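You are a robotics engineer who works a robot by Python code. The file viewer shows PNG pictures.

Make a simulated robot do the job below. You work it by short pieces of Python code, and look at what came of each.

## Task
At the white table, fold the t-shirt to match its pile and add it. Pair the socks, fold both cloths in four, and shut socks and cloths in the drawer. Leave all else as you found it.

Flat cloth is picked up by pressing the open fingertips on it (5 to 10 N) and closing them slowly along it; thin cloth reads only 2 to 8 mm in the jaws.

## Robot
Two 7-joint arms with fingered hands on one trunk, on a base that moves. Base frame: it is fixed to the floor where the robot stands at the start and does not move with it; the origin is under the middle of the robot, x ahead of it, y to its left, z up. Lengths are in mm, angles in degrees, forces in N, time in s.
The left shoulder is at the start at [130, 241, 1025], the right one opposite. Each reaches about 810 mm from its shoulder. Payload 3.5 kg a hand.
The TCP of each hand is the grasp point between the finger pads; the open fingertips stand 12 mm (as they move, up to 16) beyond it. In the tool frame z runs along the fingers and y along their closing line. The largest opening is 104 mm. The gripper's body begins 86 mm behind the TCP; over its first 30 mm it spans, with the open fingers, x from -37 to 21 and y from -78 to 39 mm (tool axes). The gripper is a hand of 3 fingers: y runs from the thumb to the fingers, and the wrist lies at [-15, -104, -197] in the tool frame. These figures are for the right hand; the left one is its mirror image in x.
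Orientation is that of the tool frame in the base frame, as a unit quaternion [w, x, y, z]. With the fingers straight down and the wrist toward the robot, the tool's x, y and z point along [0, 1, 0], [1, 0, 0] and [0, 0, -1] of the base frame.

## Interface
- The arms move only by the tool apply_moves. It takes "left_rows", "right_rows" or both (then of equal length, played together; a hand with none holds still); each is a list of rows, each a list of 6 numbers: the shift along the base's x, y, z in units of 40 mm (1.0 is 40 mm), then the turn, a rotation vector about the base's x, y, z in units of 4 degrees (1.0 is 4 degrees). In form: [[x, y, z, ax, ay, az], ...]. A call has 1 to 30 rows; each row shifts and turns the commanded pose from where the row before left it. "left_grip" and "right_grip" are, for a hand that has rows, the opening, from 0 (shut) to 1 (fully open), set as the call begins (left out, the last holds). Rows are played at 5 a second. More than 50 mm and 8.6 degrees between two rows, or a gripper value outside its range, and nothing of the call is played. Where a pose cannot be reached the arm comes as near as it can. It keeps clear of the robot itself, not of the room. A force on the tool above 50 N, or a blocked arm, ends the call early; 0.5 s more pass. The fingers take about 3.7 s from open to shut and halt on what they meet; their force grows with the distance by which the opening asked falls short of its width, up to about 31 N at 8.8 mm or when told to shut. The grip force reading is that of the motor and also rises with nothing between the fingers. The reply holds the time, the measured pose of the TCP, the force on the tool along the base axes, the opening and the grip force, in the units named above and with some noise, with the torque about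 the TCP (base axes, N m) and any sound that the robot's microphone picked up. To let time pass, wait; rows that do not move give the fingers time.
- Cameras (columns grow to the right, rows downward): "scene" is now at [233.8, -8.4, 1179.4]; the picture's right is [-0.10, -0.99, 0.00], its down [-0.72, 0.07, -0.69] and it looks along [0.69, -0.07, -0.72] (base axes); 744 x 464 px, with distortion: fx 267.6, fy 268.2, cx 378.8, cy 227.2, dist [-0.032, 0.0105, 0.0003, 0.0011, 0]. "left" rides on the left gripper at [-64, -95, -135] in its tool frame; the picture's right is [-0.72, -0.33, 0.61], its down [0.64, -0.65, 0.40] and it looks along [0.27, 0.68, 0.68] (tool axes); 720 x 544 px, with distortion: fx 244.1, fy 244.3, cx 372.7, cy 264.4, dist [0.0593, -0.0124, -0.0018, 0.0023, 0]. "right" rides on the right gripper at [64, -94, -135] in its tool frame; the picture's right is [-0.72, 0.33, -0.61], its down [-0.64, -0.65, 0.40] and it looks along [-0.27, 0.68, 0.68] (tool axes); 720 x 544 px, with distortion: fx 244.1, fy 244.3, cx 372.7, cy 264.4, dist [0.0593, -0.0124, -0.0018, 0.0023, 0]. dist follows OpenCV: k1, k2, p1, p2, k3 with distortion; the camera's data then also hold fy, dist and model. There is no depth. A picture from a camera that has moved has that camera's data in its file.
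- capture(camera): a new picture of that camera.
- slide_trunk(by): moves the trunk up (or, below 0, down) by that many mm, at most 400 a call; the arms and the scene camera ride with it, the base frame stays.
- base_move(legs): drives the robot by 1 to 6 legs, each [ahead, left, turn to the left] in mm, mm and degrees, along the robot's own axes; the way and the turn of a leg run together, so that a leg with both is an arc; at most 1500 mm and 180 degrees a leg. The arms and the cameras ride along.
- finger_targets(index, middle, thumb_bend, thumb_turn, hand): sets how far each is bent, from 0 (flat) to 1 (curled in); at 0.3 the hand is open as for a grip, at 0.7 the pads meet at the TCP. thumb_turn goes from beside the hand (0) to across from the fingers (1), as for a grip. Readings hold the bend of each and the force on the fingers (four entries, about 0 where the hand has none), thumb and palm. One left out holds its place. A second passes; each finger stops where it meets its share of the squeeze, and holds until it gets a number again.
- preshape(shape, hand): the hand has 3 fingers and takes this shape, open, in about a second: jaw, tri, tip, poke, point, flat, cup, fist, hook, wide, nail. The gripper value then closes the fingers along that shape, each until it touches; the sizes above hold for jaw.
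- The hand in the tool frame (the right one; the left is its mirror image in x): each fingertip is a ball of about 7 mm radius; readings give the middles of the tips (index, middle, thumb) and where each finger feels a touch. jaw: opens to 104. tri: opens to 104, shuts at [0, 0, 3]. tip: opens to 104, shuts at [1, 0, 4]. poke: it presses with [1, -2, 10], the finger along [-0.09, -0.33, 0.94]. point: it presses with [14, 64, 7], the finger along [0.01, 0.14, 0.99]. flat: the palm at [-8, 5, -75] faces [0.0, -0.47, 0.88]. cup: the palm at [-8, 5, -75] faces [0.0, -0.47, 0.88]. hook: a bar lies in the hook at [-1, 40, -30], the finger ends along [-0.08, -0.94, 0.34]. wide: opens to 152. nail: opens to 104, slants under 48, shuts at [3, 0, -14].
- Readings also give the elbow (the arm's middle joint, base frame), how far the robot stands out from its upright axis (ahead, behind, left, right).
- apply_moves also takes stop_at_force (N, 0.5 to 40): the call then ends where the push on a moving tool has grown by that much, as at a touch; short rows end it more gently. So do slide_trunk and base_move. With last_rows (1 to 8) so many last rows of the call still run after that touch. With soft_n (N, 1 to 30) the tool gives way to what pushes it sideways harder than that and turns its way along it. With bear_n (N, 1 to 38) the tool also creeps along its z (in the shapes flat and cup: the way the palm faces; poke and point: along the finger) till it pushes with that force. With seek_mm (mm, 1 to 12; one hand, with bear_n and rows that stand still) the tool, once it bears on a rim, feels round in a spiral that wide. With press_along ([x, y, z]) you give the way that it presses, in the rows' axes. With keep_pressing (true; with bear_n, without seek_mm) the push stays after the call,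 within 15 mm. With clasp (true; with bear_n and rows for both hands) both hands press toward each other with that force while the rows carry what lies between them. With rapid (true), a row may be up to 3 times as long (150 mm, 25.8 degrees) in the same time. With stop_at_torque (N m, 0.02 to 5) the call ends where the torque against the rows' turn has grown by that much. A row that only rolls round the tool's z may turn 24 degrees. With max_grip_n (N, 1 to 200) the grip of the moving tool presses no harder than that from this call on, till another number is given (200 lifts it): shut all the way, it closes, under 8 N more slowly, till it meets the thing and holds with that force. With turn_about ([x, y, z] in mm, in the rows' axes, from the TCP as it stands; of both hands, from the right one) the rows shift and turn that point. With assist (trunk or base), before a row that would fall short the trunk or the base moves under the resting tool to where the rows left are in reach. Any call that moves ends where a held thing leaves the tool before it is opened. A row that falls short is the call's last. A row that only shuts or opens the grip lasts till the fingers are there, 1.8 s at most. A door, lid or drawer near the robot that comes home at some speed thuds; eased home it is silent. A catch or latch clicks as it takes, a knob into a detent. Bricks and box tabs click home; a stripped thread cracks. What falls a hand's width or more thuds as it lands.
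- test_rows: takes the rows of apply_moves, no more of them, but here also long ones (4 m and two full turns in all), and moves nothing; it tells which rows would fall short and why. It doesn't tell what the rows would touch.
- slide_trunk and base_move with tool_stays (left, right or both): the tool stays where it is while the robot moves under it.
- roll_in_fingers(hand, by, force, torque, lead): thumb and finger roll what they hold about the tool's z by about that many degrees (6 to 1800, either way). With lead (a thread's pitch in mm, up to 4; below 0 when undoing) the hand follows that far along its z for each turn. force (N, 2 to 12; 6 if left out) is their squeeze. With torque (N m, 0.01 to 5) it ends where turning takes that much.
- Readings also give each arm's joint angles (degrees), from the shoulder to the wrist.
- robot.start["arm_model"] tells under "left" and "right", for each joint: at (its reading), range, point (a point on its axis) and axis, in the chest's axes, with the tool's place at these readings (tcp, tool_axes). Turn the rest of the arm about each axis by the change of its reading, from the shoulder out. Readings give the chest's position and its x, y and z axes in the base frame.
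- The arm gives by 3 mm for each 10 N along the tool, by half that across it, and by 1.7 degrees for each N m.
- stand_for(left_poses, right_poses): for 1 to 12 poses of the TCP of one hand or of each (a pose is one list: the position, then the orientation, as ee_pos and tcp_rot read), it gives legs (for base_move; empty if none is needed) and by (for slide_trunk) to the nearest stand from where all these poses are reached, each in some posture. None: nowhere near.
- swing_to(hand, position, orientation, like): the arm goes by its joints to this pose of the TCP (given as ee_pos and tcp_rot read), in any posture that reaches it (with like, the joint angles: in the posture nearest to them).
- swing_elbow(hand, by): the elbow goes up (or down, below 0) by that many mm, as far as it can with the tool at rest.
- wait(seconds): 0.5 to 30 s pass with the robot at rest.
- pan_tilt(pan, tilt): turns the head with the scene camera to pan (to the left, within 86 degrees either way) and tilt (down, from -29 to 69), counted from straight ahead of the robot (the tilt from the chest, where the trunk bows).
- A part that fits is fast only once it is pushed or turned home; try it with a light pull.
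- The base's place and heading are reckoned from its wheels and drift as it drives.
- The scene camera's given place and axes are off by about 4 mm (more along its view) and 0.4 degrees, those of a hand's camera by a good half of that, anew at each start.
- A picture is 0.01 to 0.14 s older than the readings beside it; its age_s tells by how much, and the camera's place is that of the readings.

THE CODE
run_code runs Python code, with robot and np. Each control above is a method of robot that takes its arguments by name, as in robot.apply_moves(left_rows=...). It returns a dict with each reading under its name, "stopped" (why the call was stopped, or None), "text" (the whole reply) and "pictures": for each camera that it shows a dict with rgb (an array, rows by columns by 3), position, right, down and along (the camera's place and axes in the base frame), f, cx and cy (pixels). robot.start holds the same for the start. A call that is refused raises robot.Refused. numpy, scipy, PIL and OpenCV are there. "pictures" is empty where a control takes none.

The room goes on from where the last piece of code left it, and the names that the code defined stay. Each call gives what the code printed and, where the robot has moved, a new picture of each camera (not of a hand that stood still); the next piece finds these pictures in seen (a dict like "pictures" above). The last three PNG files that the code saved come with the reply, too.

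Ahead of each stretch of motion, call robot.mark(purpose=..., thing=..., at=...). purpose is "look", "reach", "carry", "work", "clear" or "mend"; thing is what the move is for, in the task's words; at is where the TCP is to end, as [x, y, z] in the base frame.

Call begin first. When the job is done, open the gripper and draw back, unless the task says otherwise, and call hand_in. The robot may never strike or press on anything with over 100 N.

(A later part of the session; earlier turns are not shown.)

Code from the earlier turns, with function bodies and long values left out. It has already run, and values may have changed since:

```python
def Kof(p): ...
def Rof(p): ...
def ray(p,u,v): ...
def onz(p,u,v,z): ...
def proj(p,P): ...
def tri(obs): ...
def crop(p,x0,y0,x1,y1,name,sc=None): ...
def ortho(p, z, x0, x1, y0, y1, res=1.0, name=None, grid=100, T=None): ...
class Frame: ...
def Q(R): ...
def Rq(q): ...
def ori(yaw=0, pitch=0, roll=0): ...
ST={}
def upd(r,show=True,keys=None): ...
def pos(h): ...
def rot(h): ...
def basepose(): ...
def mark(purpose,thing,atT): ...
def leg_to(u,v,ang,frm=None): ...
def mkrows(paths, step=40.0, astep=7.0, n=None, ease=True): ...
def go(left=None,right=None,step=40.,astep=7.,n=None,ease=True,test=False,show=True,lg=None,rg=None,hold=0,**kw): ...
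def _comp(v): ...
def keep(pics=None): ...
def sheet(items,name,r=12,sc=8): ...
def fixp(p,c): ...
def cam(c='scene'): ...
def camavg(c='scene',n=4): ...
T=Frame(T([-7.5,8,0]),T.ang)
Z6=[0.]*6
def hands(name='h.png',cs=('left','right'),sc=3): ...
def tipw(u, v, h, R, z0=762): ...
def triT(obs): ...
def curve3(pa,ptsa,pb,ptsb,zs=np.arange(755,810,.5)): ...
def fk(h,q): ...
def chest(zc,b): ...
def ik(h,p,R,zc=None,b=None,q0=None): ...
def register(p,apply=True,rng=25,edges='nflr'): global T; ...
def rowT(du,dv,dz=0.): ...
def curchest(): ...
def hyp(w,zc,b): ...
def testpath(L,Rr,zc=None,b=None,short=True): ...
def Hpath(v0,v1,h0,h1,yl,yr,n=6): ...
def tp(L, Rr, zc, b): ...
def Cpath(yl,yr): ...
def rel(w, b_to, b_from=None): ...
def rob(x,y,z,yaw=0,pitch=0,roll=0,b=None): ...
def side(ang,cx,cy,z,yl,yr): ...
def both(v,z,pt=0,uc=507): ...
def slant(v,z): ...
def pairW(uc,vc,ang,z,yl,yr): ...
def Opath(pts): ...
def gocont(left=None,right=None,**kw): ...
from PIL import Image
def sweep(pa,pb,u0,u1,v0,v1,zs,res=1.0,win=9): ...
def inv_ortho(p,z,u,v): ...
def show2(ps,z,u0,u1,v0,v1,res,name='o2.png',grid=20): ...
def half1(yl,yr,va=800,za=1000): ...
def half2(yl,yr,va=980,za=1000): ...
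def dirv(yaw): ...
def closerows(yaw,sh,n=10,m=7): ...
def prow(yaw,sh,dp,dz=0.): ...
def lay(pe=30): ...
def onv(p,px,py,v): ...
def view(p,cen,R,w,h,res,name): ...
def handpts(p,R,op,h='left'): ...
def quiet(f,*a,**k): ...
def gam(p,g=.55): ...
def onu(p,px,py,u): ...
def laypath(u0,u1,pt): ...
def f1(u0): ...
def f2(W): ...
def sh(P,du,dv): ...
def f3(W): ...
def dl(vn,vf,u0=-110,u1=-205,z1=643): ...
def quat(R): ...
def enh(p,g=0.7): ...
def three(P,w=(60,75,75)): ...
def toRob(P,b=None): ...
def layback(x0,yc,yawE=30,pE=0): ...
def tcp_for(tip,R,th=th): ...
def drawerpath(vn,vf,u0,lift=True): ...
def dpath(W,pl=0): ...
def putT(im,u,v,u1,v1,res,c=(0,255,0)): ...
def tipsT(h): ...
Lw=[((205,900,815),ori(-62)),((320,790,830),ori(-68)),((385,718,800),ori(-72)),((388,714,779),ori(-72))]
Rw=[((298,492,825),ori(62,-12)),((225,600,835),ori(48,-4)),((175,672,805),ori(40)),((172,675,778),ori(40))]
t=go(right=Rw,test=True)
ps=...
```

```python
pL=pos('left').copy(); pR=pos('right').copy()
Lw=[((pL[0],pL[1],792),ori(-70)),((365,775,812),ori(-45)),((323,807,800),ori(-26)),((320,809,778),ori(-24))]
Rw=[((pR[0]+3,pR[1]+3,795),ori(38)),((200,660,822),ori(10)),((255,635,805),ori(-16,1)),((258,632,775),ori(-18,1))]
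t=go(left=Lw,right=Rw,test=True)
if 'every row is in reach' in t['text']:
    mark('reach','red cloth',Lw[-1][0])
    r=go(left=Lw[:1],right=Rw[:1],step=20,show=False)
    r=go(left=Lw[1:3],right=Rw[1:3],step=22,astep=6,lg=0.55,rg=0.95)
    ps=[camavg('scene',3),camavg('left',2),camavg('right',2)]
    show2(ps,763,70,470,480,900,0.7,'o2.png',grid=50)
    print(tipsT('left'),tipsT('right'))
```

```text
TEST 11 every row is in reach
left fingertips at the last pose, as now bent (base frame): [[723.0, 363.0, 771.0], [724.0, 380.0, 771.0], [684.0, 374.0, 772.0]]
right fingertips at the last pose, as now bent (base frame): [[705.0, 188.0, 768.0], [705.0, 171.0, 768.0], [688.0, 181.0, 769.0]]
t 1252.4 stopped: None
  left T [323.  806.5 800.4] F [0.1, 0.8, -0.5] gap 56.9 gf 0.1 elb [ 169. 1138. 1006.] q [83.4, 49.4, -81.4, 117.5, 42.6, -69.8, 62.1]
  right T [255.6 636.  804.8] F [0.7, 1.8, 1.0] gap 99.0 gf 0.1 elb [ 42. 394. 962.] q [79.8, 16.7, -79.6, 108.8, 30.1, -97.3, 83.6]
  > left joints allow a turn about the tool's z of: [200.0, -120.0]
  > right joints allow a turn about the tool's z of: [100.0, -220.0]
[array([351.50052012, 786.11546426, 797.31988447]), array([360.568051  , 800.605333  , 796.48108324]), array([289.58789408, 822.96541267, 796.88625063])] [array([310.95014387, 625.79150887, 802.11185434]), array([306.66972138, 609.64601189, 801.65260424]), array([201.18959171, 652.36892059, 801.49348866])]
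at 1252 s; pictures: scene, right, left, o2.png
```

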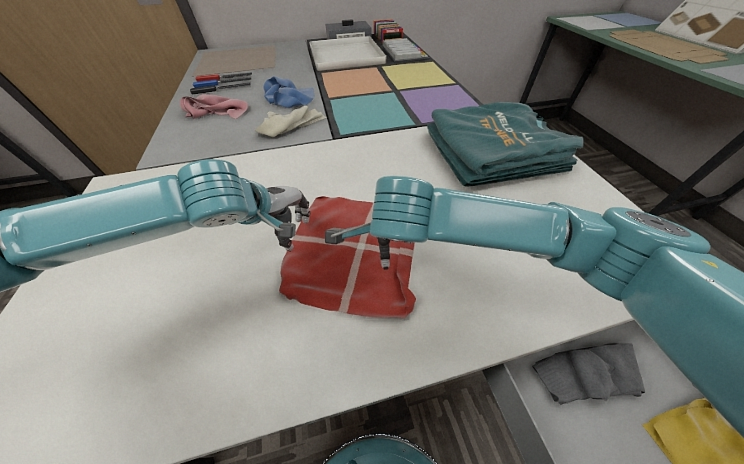

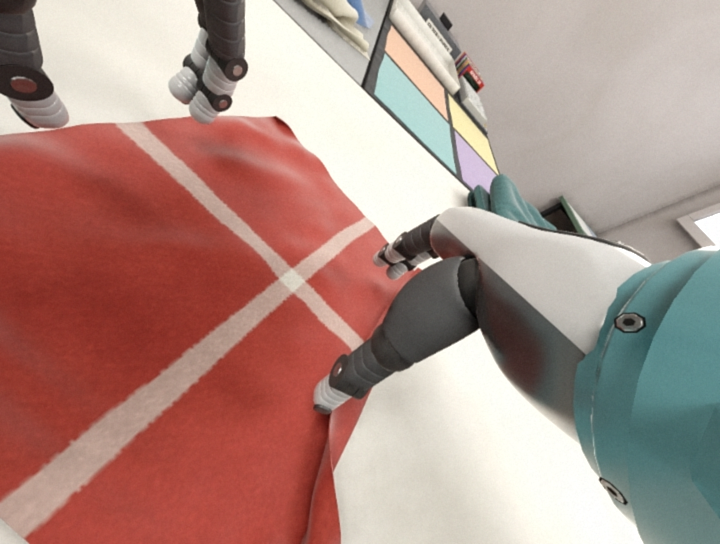

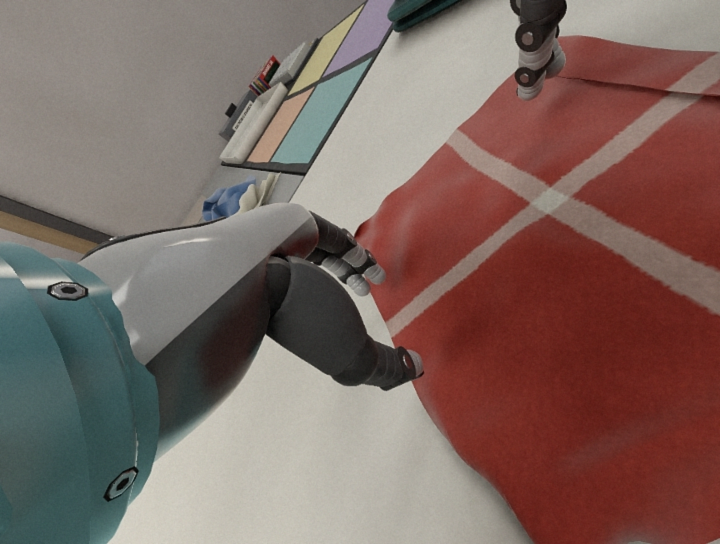

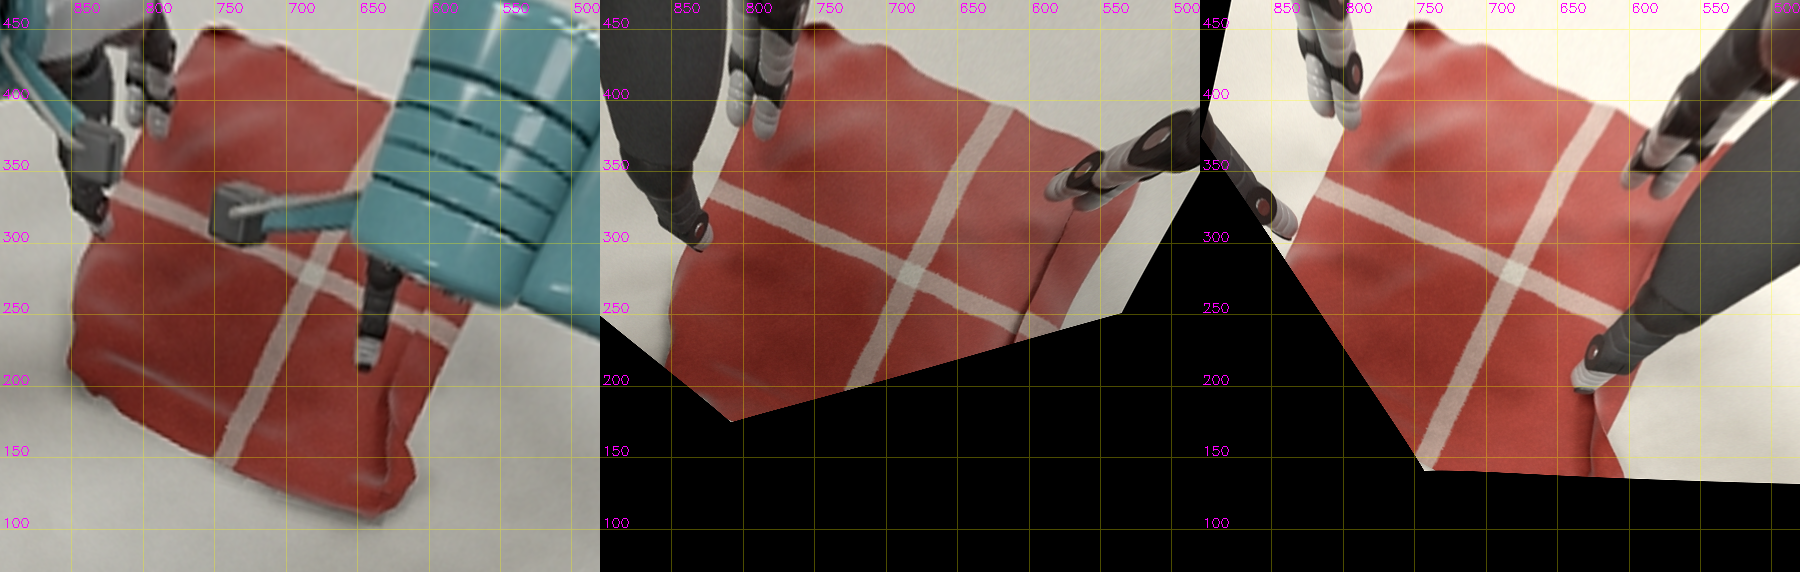

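```python
Lw=[((318,805,778),ori(-24))]; Rw=[((256,630,777),ori(-18,1))]
t=go(left=Lw,right=Rw,test=True)
if 'every row is in reach' in t['text']:
    r=go(left=Lw,right=Rw,step=15,show=False)
    r=robot.apply_moves(left_rows=[Z6]*4,bear_n=6,keep_pressing=True); upd(r,False); print(pos('left'),r['left_force'],r['stopped'])
    mark('work','red cloth',(214,532,790))
    r=go(right=[((252,621,773.3),ori(-18,1)),((236,582,773.0),ori(-17,1)),((220,544,773.0),ori(-16,1)),((214,530,792),ori(-15,1))],step=11)
    ps=[camavg('scene',3),camavg('left',2),camavg('right',2)]
    show2(ps,763,70,470,480,900,0.7,'o2.png',grid=50)
```

```text
TEST 1 every row is in reach
left fingertips at the last pose, as now bent (base frame): [[737.0, 356.0, 774.0], [740.0, 372.0, 774.0], [666.0, 370.0, 775.0]]
right fingertips at the last pose, as now bent (base frame): [[751.0, 185.0, 774.0], [751.0, 168.0, 774.0], [638.0, 181.0, 774.0]]
[318.29900051 804.0472971  772.2       ] [-1.2, 1.2, 7.5] None
t 1257.6 stopped: None
  left T [318.  804.5 772.4] F [-1.5, 0.4, 5.8] gap 56.5 gf 0.0 elb [ 168. 1133.  991.] q [79.9, 48.0, -82.7, 116.8, 37.1, -69.8, 65.6]
  right T [213.8 530.8 792.4] F [1.1, 1.8, 0.3] gap 97.6 gf 0.0 elb [-31. 301. 970.] q [77.1, 39.4, -79.0, 123.5, 31.4, -89.1, 79.9]
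  > left_still pressing with: 6
  > right joints allow a turn about the tool's z of: [90.0, -230.0]
at 1258 s; pictures: scene, right, left, o2.png
```

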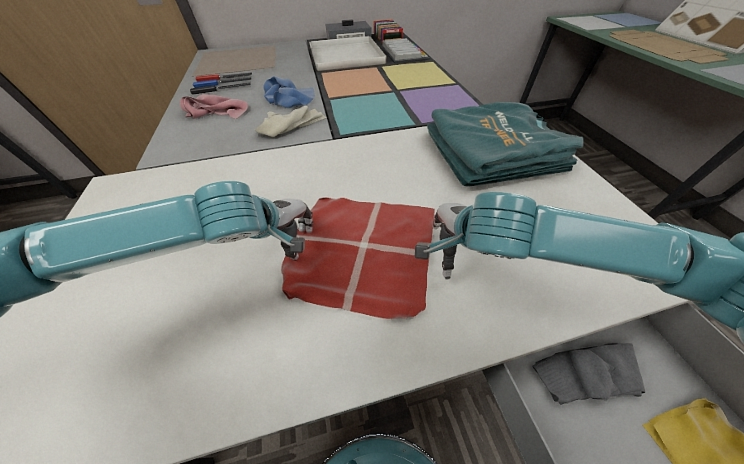

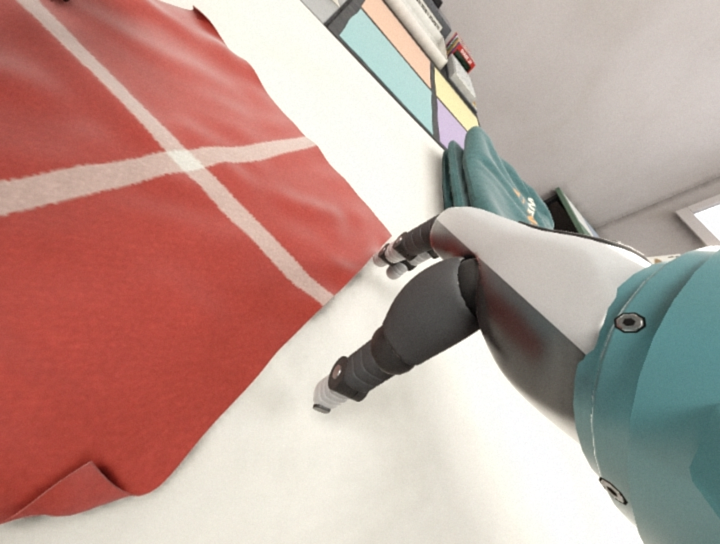

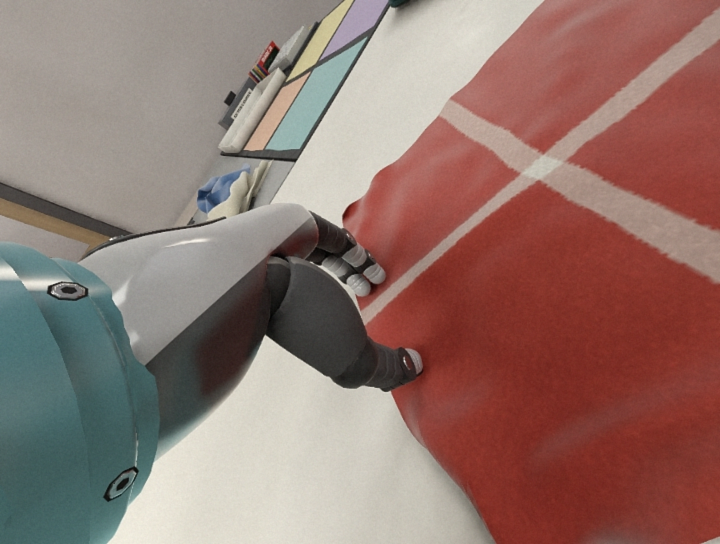

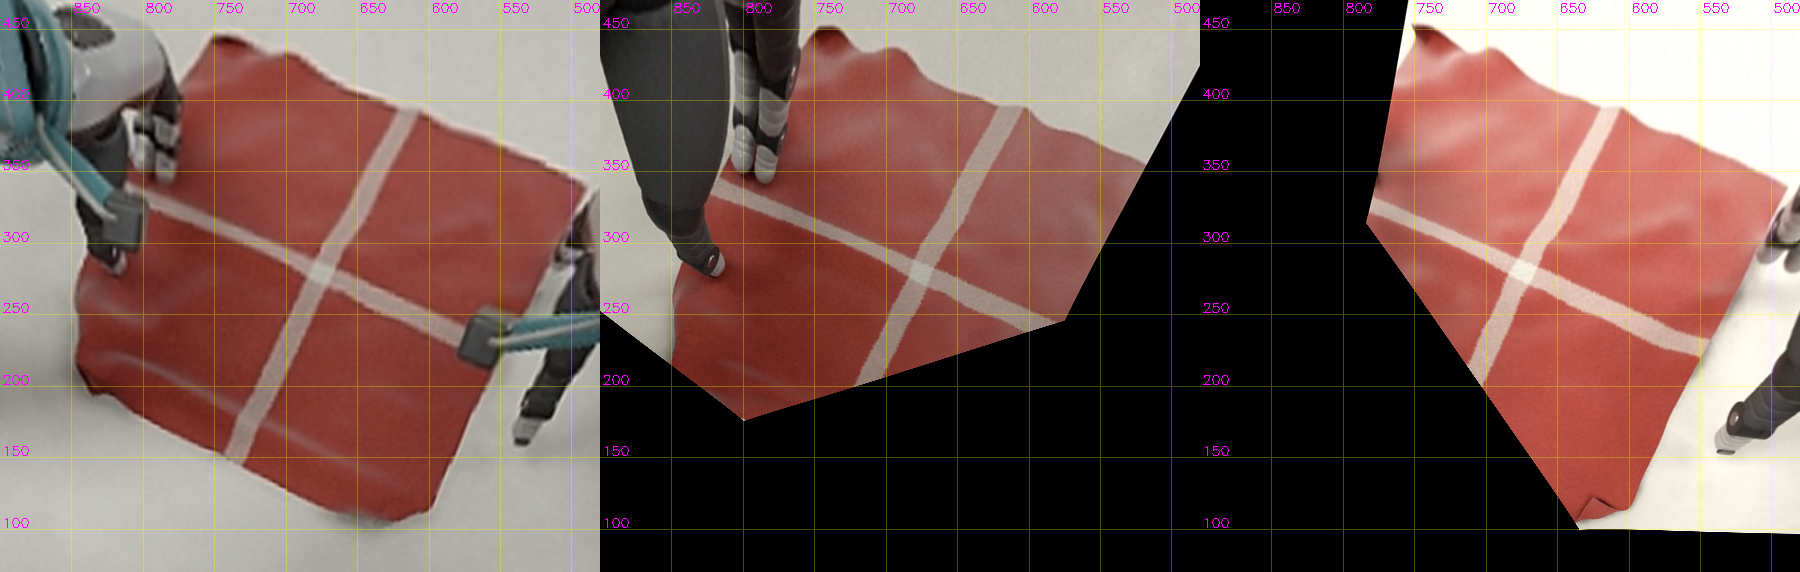

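```python
print(ST['left_finger forces'],ST['left_fingertips'],ST['left_torque'],ST['left_touch'])
Rw=[((222,556,797),ori(-20,0)),((227,573,790),ori(-24,0))]
t=go(right=Rw,test=True)
if 'every row is in reach' in t['text']:
    mark('reach','red cloth',(227,573,773))
    r=go(right=Rw,step=14,astep=4,rg=0.55,hold=2)
    print(r['left_finger forces'],r['left_fingertips'],r['right_fingertips'])
    ps=[camavg('scene',3),camavg('left',3),camavg('right',3)]
    ims=[]
    for p,h,(u0,v0) in ((ps[1],'left',(255,745)),(ps[2],'right',(160,520))):
        im=ortho(p,763,u0,u0+130,v0,v0+120,0.18,T=T,grid=20)
        for w in tipsT(h)+[pos(h)]: putT(im,w[0],w[1],u0+130,v0+120,0.18)
        ims.append(im)
    Image.fromarray(np.hstack(ims)).save('o.png')
```

```text
[0.1, 0.0, 0.0, 0.0, 0.0, 0.0] [[-5.6, 35.6, 4.3], [10.9, 36.0, 3.7], [0.9, -35.8, 3.0]] [-0.02, -0.25, -0.01] [None, None, [-4.3, -23.6, 12.0]]
TEST 2 every row is in reach
right fingertips at the last pose, as now bent (base frame): [[741.0, 117.0, 786.0], [739.0, 100.0, 786.0], [628.0, 124.0, 788.0]]
t 1259.3 stopped: None
  left T [318.6 803.7 772.5] F [-0.1, 1.4, 7.6] gap 58.0 gf 0.1 elb [ 168. 1132.  991.] q [79.9, 47.8, -82.7, 116.5, 37.2, -69.9, 65.6]
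  right T [226.5 572.8 789.9] F [0.6, 1.7, 0.9] gap 56.5 gf 0.1 elb [ 11. 348. 959.] q [77.9, 27.1, -80.0, 116.7, 30.7, -99.5, 88.8]
  > left_mean force: [-0.63, 1.43, 6.91]
  > left_still pressing with: 6
  > right_mean force: [0.79, 1.75, 0.73]
  > right joints allow a turn about the tool's z of: [90.0, -240.0]
[0.0, 0.1, 0.0, 0.0, 0.0, 0.0] [[-6.6, 35.3, 4.4], [10.9, 36.0, 3.7], [0.9, -35.8, 3.0]] [[6.0, 35.4, 4.6], [-11.6, 36.1, 4.7], [0.6, -36.1, 3.0]]
at 1259 s; pictures: scene, right, o.png
```

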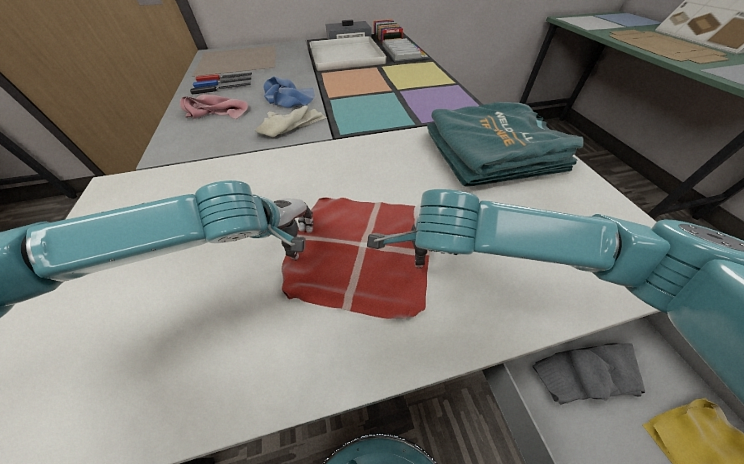

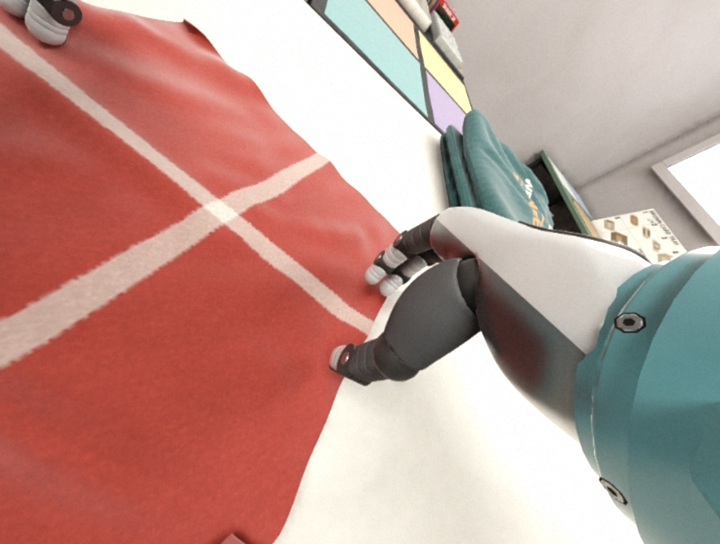

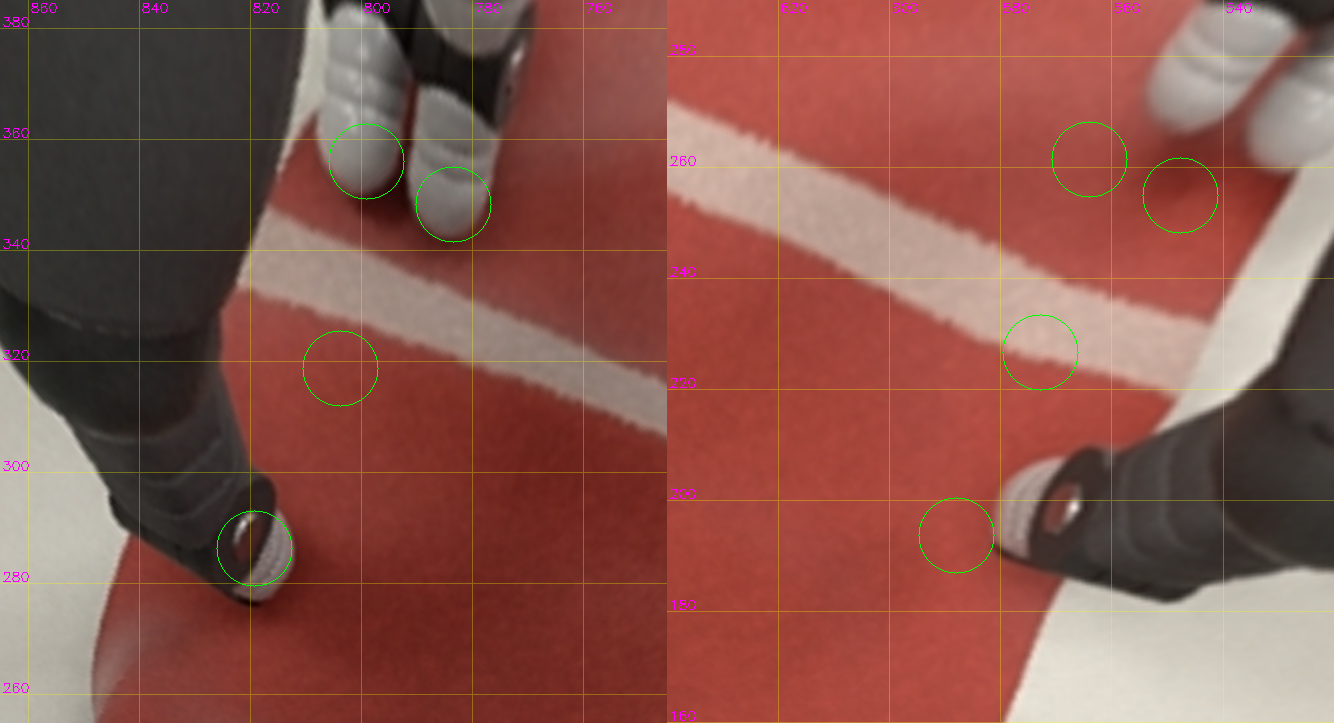

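```python
def tq(r,h):
    R_=rot(h); t_=T.R.T@np.array(r[h+'_torque']); f_=T.R.T@np.array(r[h+'_force']); return R_.T@t_, R_.T@f_
r=go(left=[((319.5,803.5,778.5),ori(-24)),((323,802,778.5),ori(-24))],right=[((225,573.5,782),ori(-24,0)),((224.5,574,778.5),ori(-24,0))],step=6,hold=1,show=False)
b0={h:tq(r,h) for h in('left','right')}
r=robot.apply_moves(left_rows=[Z6]*5,right_rows=[Z6]*5,bear_n=7); upd(r)
for h in('left','right'):
    t_,f_=tq(r,h); dt=t_-b0[h][0]; df=f_-b0[h][1]
    print(h,'bias',b0[h],'dt',dt.round(2),'df',df.round(1),'cop y',round(dt[0]/df[2]*1000,1))
ps=[camavg('scene',3),camavg('left',3),camavg('right',3)]
ims=[]
for p,h,(u0,v0) in ((ps[1],'left',(255,745)),(ps[2],'right',(160,520))):
    im=ortho(p,763,u0,u0+130,v0,v0+120,0.18,T=T,grid=20)
    for w in tipsT(h)+[pos(h)]: putT(im,w[0],w[1],u0+130,v0+120,0.18)
    ims.append(im)
Image.fromarray(np.hstack(ims)).save('o.png')
```

```text
t 1262.2 stopped: None
  left T [322.6 802.3 772.1] F [-1.1, 0.5, 7.0] gap 57.2 gf 0.0 elb [ 168. 1131.  990.] q [79.7, 47.5, -82.2, 115.3, 37.8, -69.0, 64.8]
  right T [225.3 573.4 772.2] F [1.8, 1.7, 6.5] gap 56.5 gf 0.0 elb [  5. 349. 949.] q [75.8, 27.3, -81.2, 115.9, 27.8, -97.8, 89.9]
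  > left_mean force: [-1.13, 0.81, 4.99]
  > right_mean force: [1.31, 1.88, 2.7]
  > left joints allow a turn about the tool's z of: [200.0, -120.0]
  > right joints allow a turn about the tool's z of: [90.0, -240.0]
left bias (array([-0.1659945 , -0.04025665,  0.01119049]), array([ 0.37925737, -1.04697298,  0.60828564])) dt [-0.14 -0.    0.06] df [-0.  -0.1 -7.6] cop y 18.6
right bias (array([ 0.16566829, -0.29224242,  0.0211751 ]), array([ 1.69022812,  0.5979082 , -1.19399945])) dt [-0.1  -0.08 -0.01] df [ 0.2  1.  -5.3] cop y 19.0
at 1262 s; pictures: scene, right, left, o.png
```

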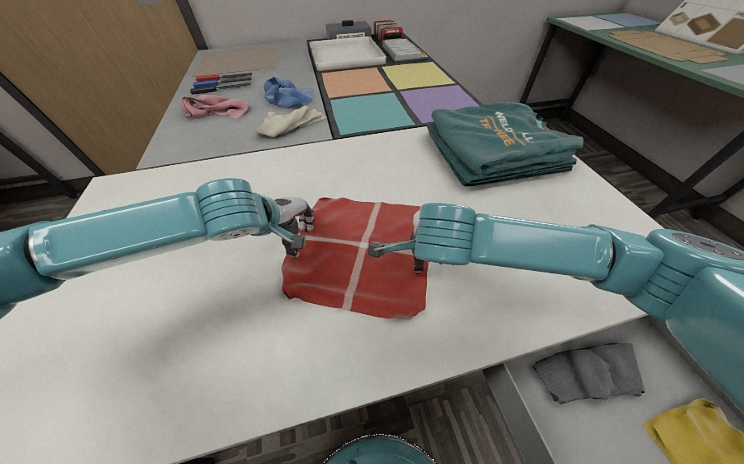

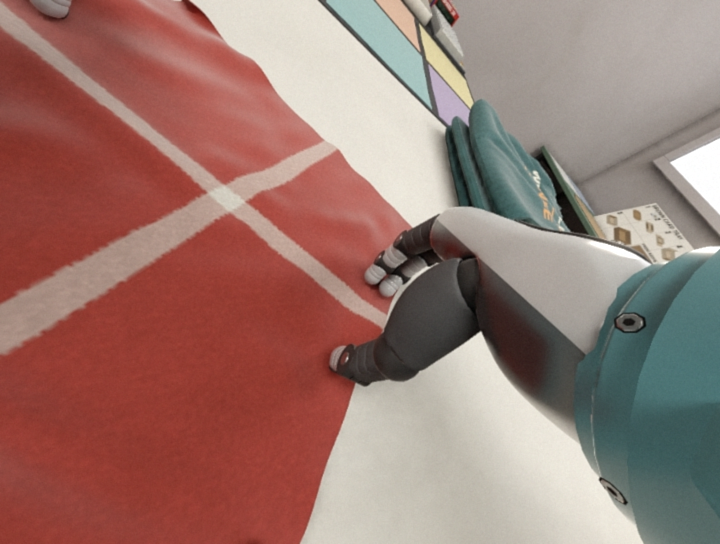

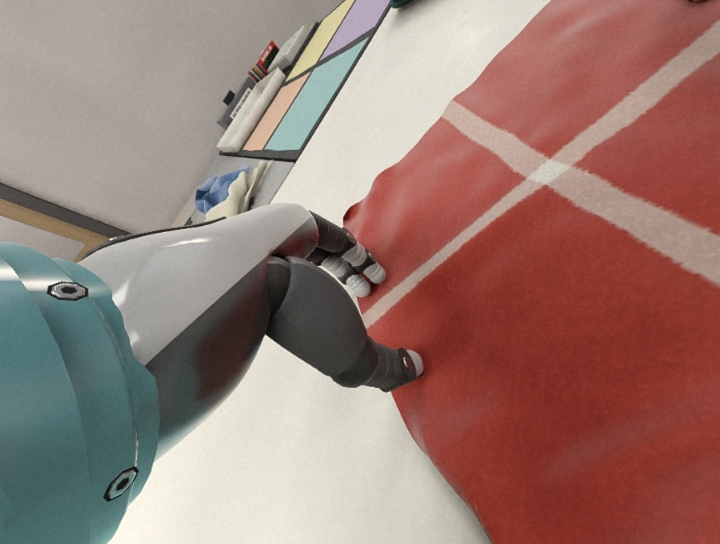

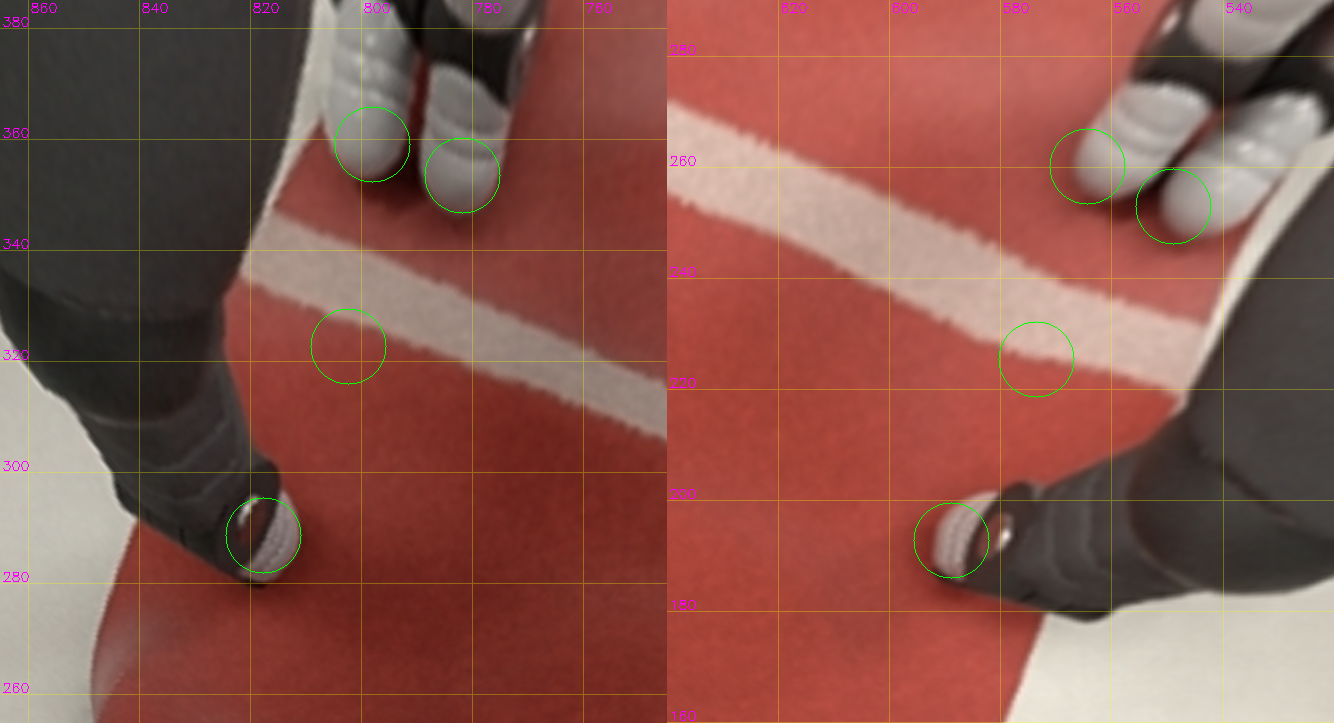

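```python
def prow_(yaw,deg):
    ax=-np.array([-np.sin(np.radians(yaw)),np.cos(np.radians(yaw)),0.]); return [0.,0.,0.]+list(T.R@ax*deg/4)
mark('work','red cloth',pos('left'))
r=robot.apply_moves(left_rows=[prow_(-24,0.45)]+[Z6]*11,right_rows=[prow_(-24,0.45)]+[Z6]*11,left_grip=0,right_grip=0,bear_n=7.5,max_grip_n=20); upd(r)
print(r['left_fingertips'],r['right_fingertips'])
ps=[camavg('scene',3),camavg('left',3),camavg('right',3)]
show2(ps,763,70,470,480,900,0.7,'o2.png',grid=50)
hands('h.png')
```

```text
t 1265.2 stopped: None
  left T [321.9 801.9 773.2] F [-0.2, 0.2, 8.0] gap 0.0 gf 19.2 elb [ 168. 1131.  990.] q [79.7, 47.5, -82.0, 115.5, 37.8, -69.3, 65.1]
  right T [225.4 574.4 773.2] F [-0.1, 2.6, 6.7] gap 0.0 gf 19.8 elb [  6. 350. 949.] q [75.7, 27.1, -81.0, 115.9, 27.8, -97.9, 89.9]
  > left_mean force: [-0.94, 0.59, 7.83]
  > left_touch: [-, -, [-1.6, -16.0, 12.8]]
  > right_mean force: [0.4, 1.77, 7.74]
  > left joints allow a turn about the tool's z of: [200.0, -120.0]
  > right joints allow a turn about the tool's z of: [90.0, -240.0]
[[-5.3, 2.4, 4.0], [10.8, 3.4, 4.1], [0.9, -12.3, 3.6]] [[6.3, 2.3, 3.8], [-11.0, 2.8, 3.9], [0.0, -12.5, 5.2]]
at 1266 s; pictures: scene, right, left, o2.png, h.png
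```

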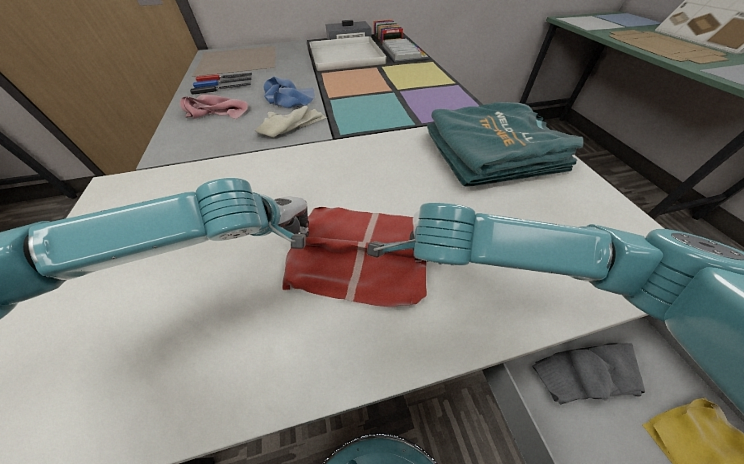

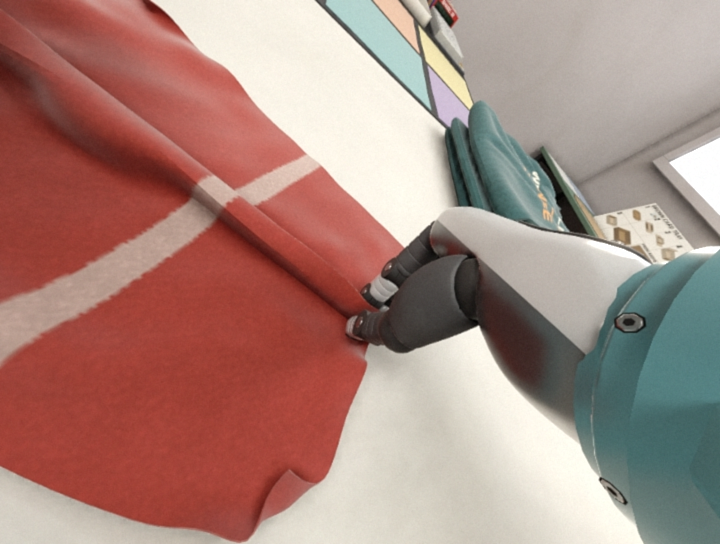

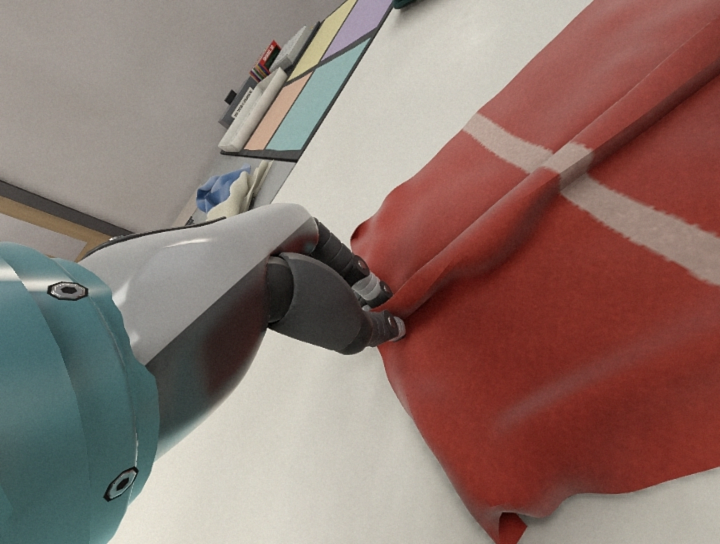

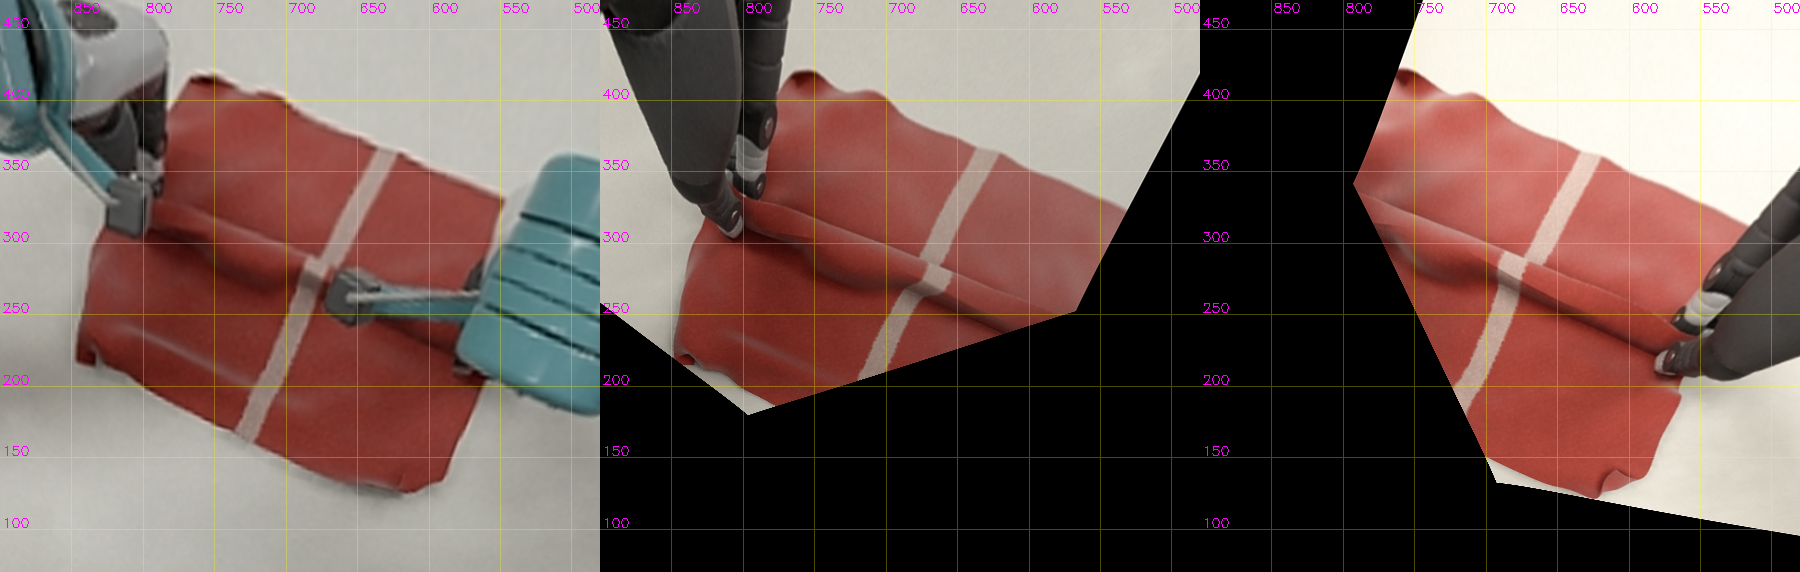

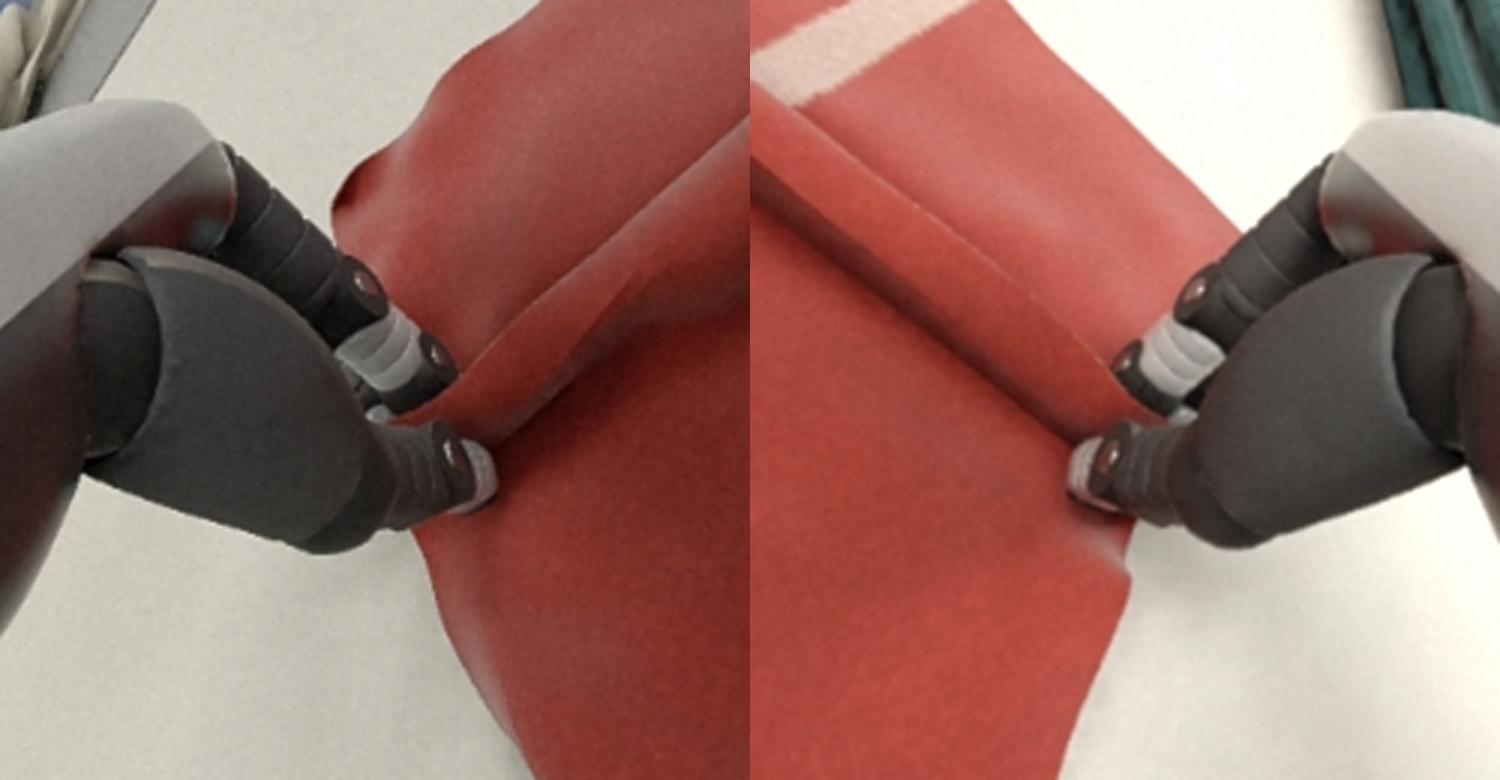

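```python
print(toRob(pos('left')),toRob(pos('right')))
hs=np.linalg.norm(pos('left')-pos('right'))/2; print(hs)
def pair(x,y,z,a=0,p=0,h=None):
    h=hs if h is None else h
    d=np.array([-np.sin(np.radians(a)),np.cos(np.radians(a))])*h
    return rob(x+d[0],y+d[1],z,a,p),rob(x-d[0],y-d[1],z,a,p)
PP=[pair(528,39,800,-8),pair(518,37,860,-6),pair(500,33,915,-2),pair(490,30,935,0)]
Lw=[a for a,b_ in PP]; Rw=[b_ for a,b_ in PP]
t=go(left=Lw,right=Rw,test=True)
if 'every row is in reach' in t['text']:
    mark('work','red cloth',Lw[-1][0])
    r=gocont(left=Lw,right=Rw,step=20)
    print(r['left_fingertips'],r['right_fingertips'])
    ps=[camavg('scene',3),camavg('left',3),camavg('right',3)]
    crop(enh(ps[0],0.7),250,130,490,330,'s.png')
```

```text
[547.5 162.5 773.2] [512.  -82.  773.2]
123.52396528609334
TEST 6 every row is in reach
left fingertips at the last pose, as now bent (base frame): [[651.0, 348.0, 926.0], [653.0, 365.0, 925.0], [639.0, 353.0, 926.0]]
right fingertips at the last pose, as now bent (base frame): [[661.0, 110.0, 928.0], [664.0, 95.0, 927.0], [649.0, 104.0, 927.0]]
t 1268.4 stopped: None
  left T [263.5 809.1 930. ] F [0.1, 0.3, -0.4] gap 0.0 gf 20.1 elb [ 188. 1119. 1060.] q [96.9, 45.8, -71.2, 131.8, 58.2, -98.7, 78.3]
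  right T [200.5 568.4 931. ] F [1.1, 2.1, 0.2] gap 0.0 gf 20.1 elb [  18.  319. 1067.] q [99.9, 32.6, -75.2, 126.8, 56.6, -102.3, 85.8]
  > left joints allow a turn about the tool's z of: [230.0, -130.0]
  > right joints allow a turn about the tool's z of: [130.0, -240.0]
[[-6.0, 1.3, 4.1], [10.7, 3.4, 4.9], [0.1, -11.0, 4.1]] [[4.8, 0.0, 2.8], [-11.2, 1.1, 4.3], [-1.1, -11.6, 3.5]]
at 1269 s; pictures: scene, right, left, s.png
```

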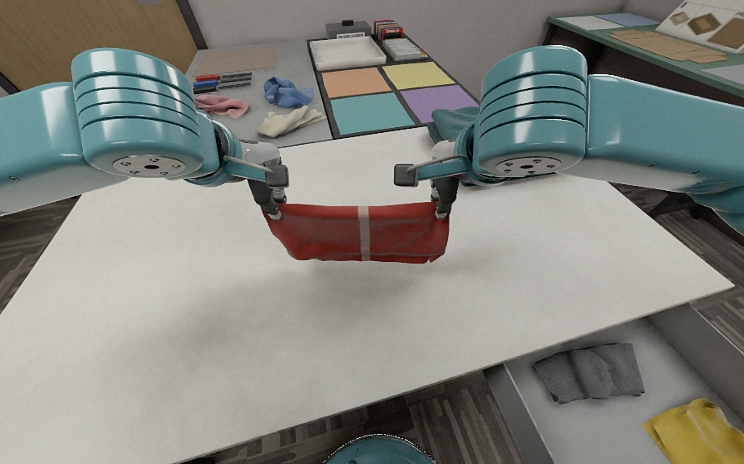

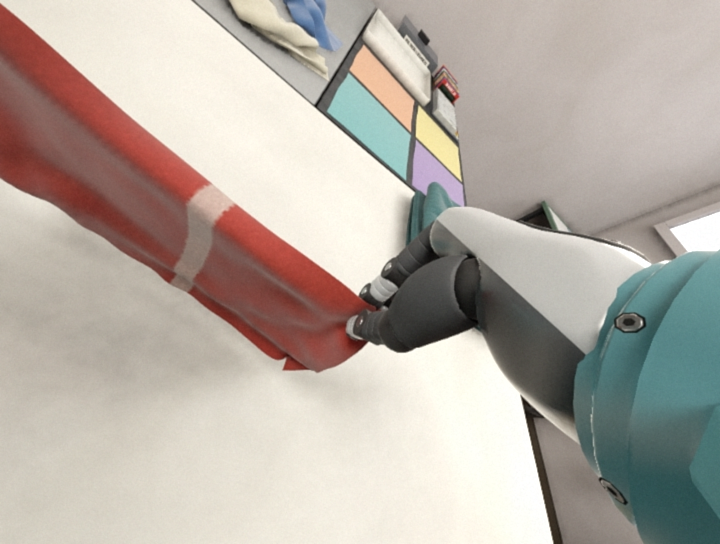

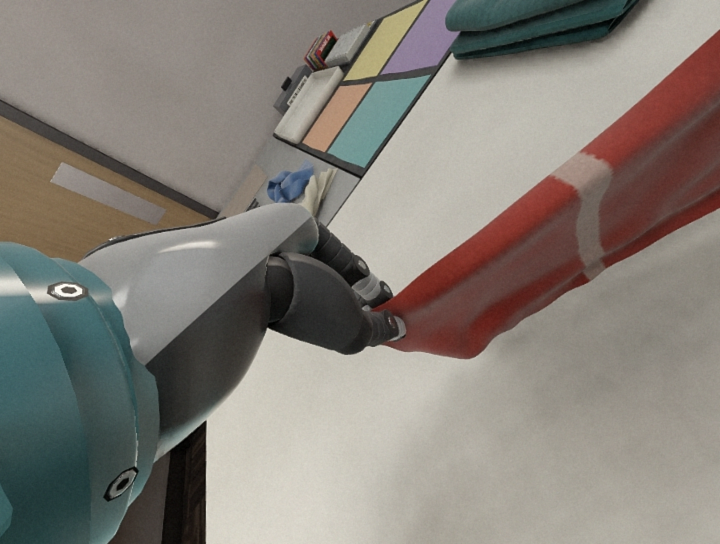

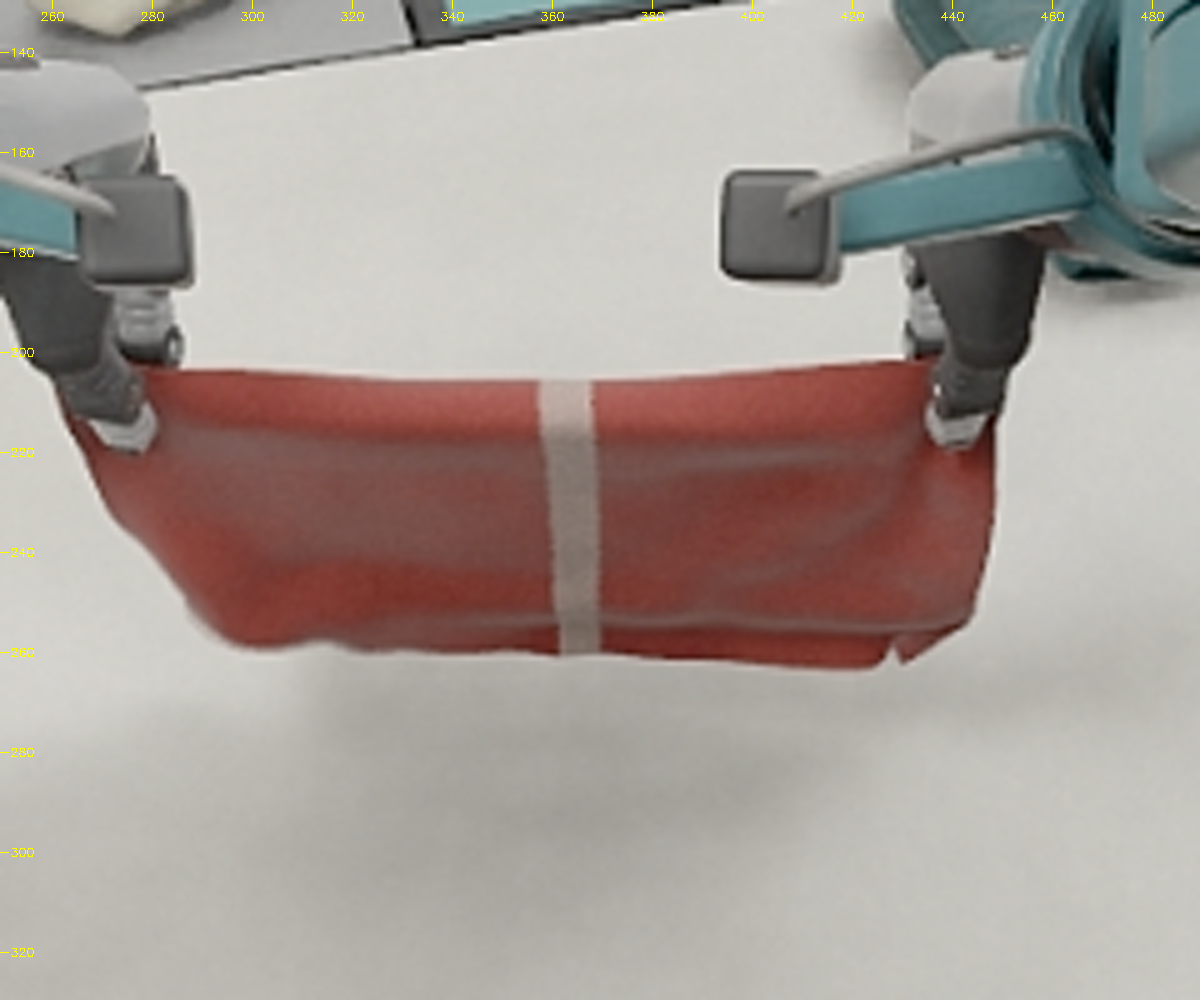

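```python
X0=484
PP=[pair(X0+d,30,z,0) for d,z in((16,904),(55,889),(103,857),(139,813),(154,781))]
Lw=[a for a,b_ in PP]; Rw=[b_ for a,b_ in PP]
t=go(left=Lw,right=Rw,test=True)
if 'every row is in reach' in t['text']:
    mark('work','red cloth',Lw[-1][0])
    r=gocont(left=Lw,right=Rw,step=16)
    print(r['left_fingertips'],r['right_fingertips'])
    ps=[camavg('scene',3),camavg('left',3),camavg('right',3)]
    show2(ps,765,160,460,490,830,0.6,'o2.png',grid=50)
```

```text
TEST 7 every row is in reach
left fingertips at the last pose, as now bent (base frame): [[800.0, 353.0, 777.0], [801.0, 370.0, 776.0], [788.0, 359.0, 777.0]]
right fingertips at the last pose, as now bent (base frame): [[809.0, 118.0, 778.0], [811.0, 102.0, 777.0], [799.0, 111.0, 777.0]]
t 1272.7 stopped: None
  left T [407.9 770.4 780.9] F [0.1, 0.8, 0.3] gap 0.0 gf 20.3 elb [ 195. 1066.  991.] q [83.3, 34.5, -79.4, 92.4, 40.5, -69.9, 62.6]
  right T [345.2 531.5 781.7] F [1.2, 1.7, 1.1] gap 0.0 gf 20.1 elb [  33.  356. 1000.] q [87.4, 24.5, -85.1, 87.6, 40.6, -71.7, 69.1]
  > left joints allow a turn about the tool's z of: [100.0, -100.0]
  > right joints allow a turn about the tool's z of: [80.0, -100.0]
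[[-6.0, 1.3, 4.1], [10.7, 3.4, 4.9], [0.1, -11.0, 4.1]] [[4.8, 0.0, 2.8], [-11.2, 1.1, 4.3], [-1.1, -11.6, 3.5]]
at 1273 s; pictures: scene, right, left, o2.png
```

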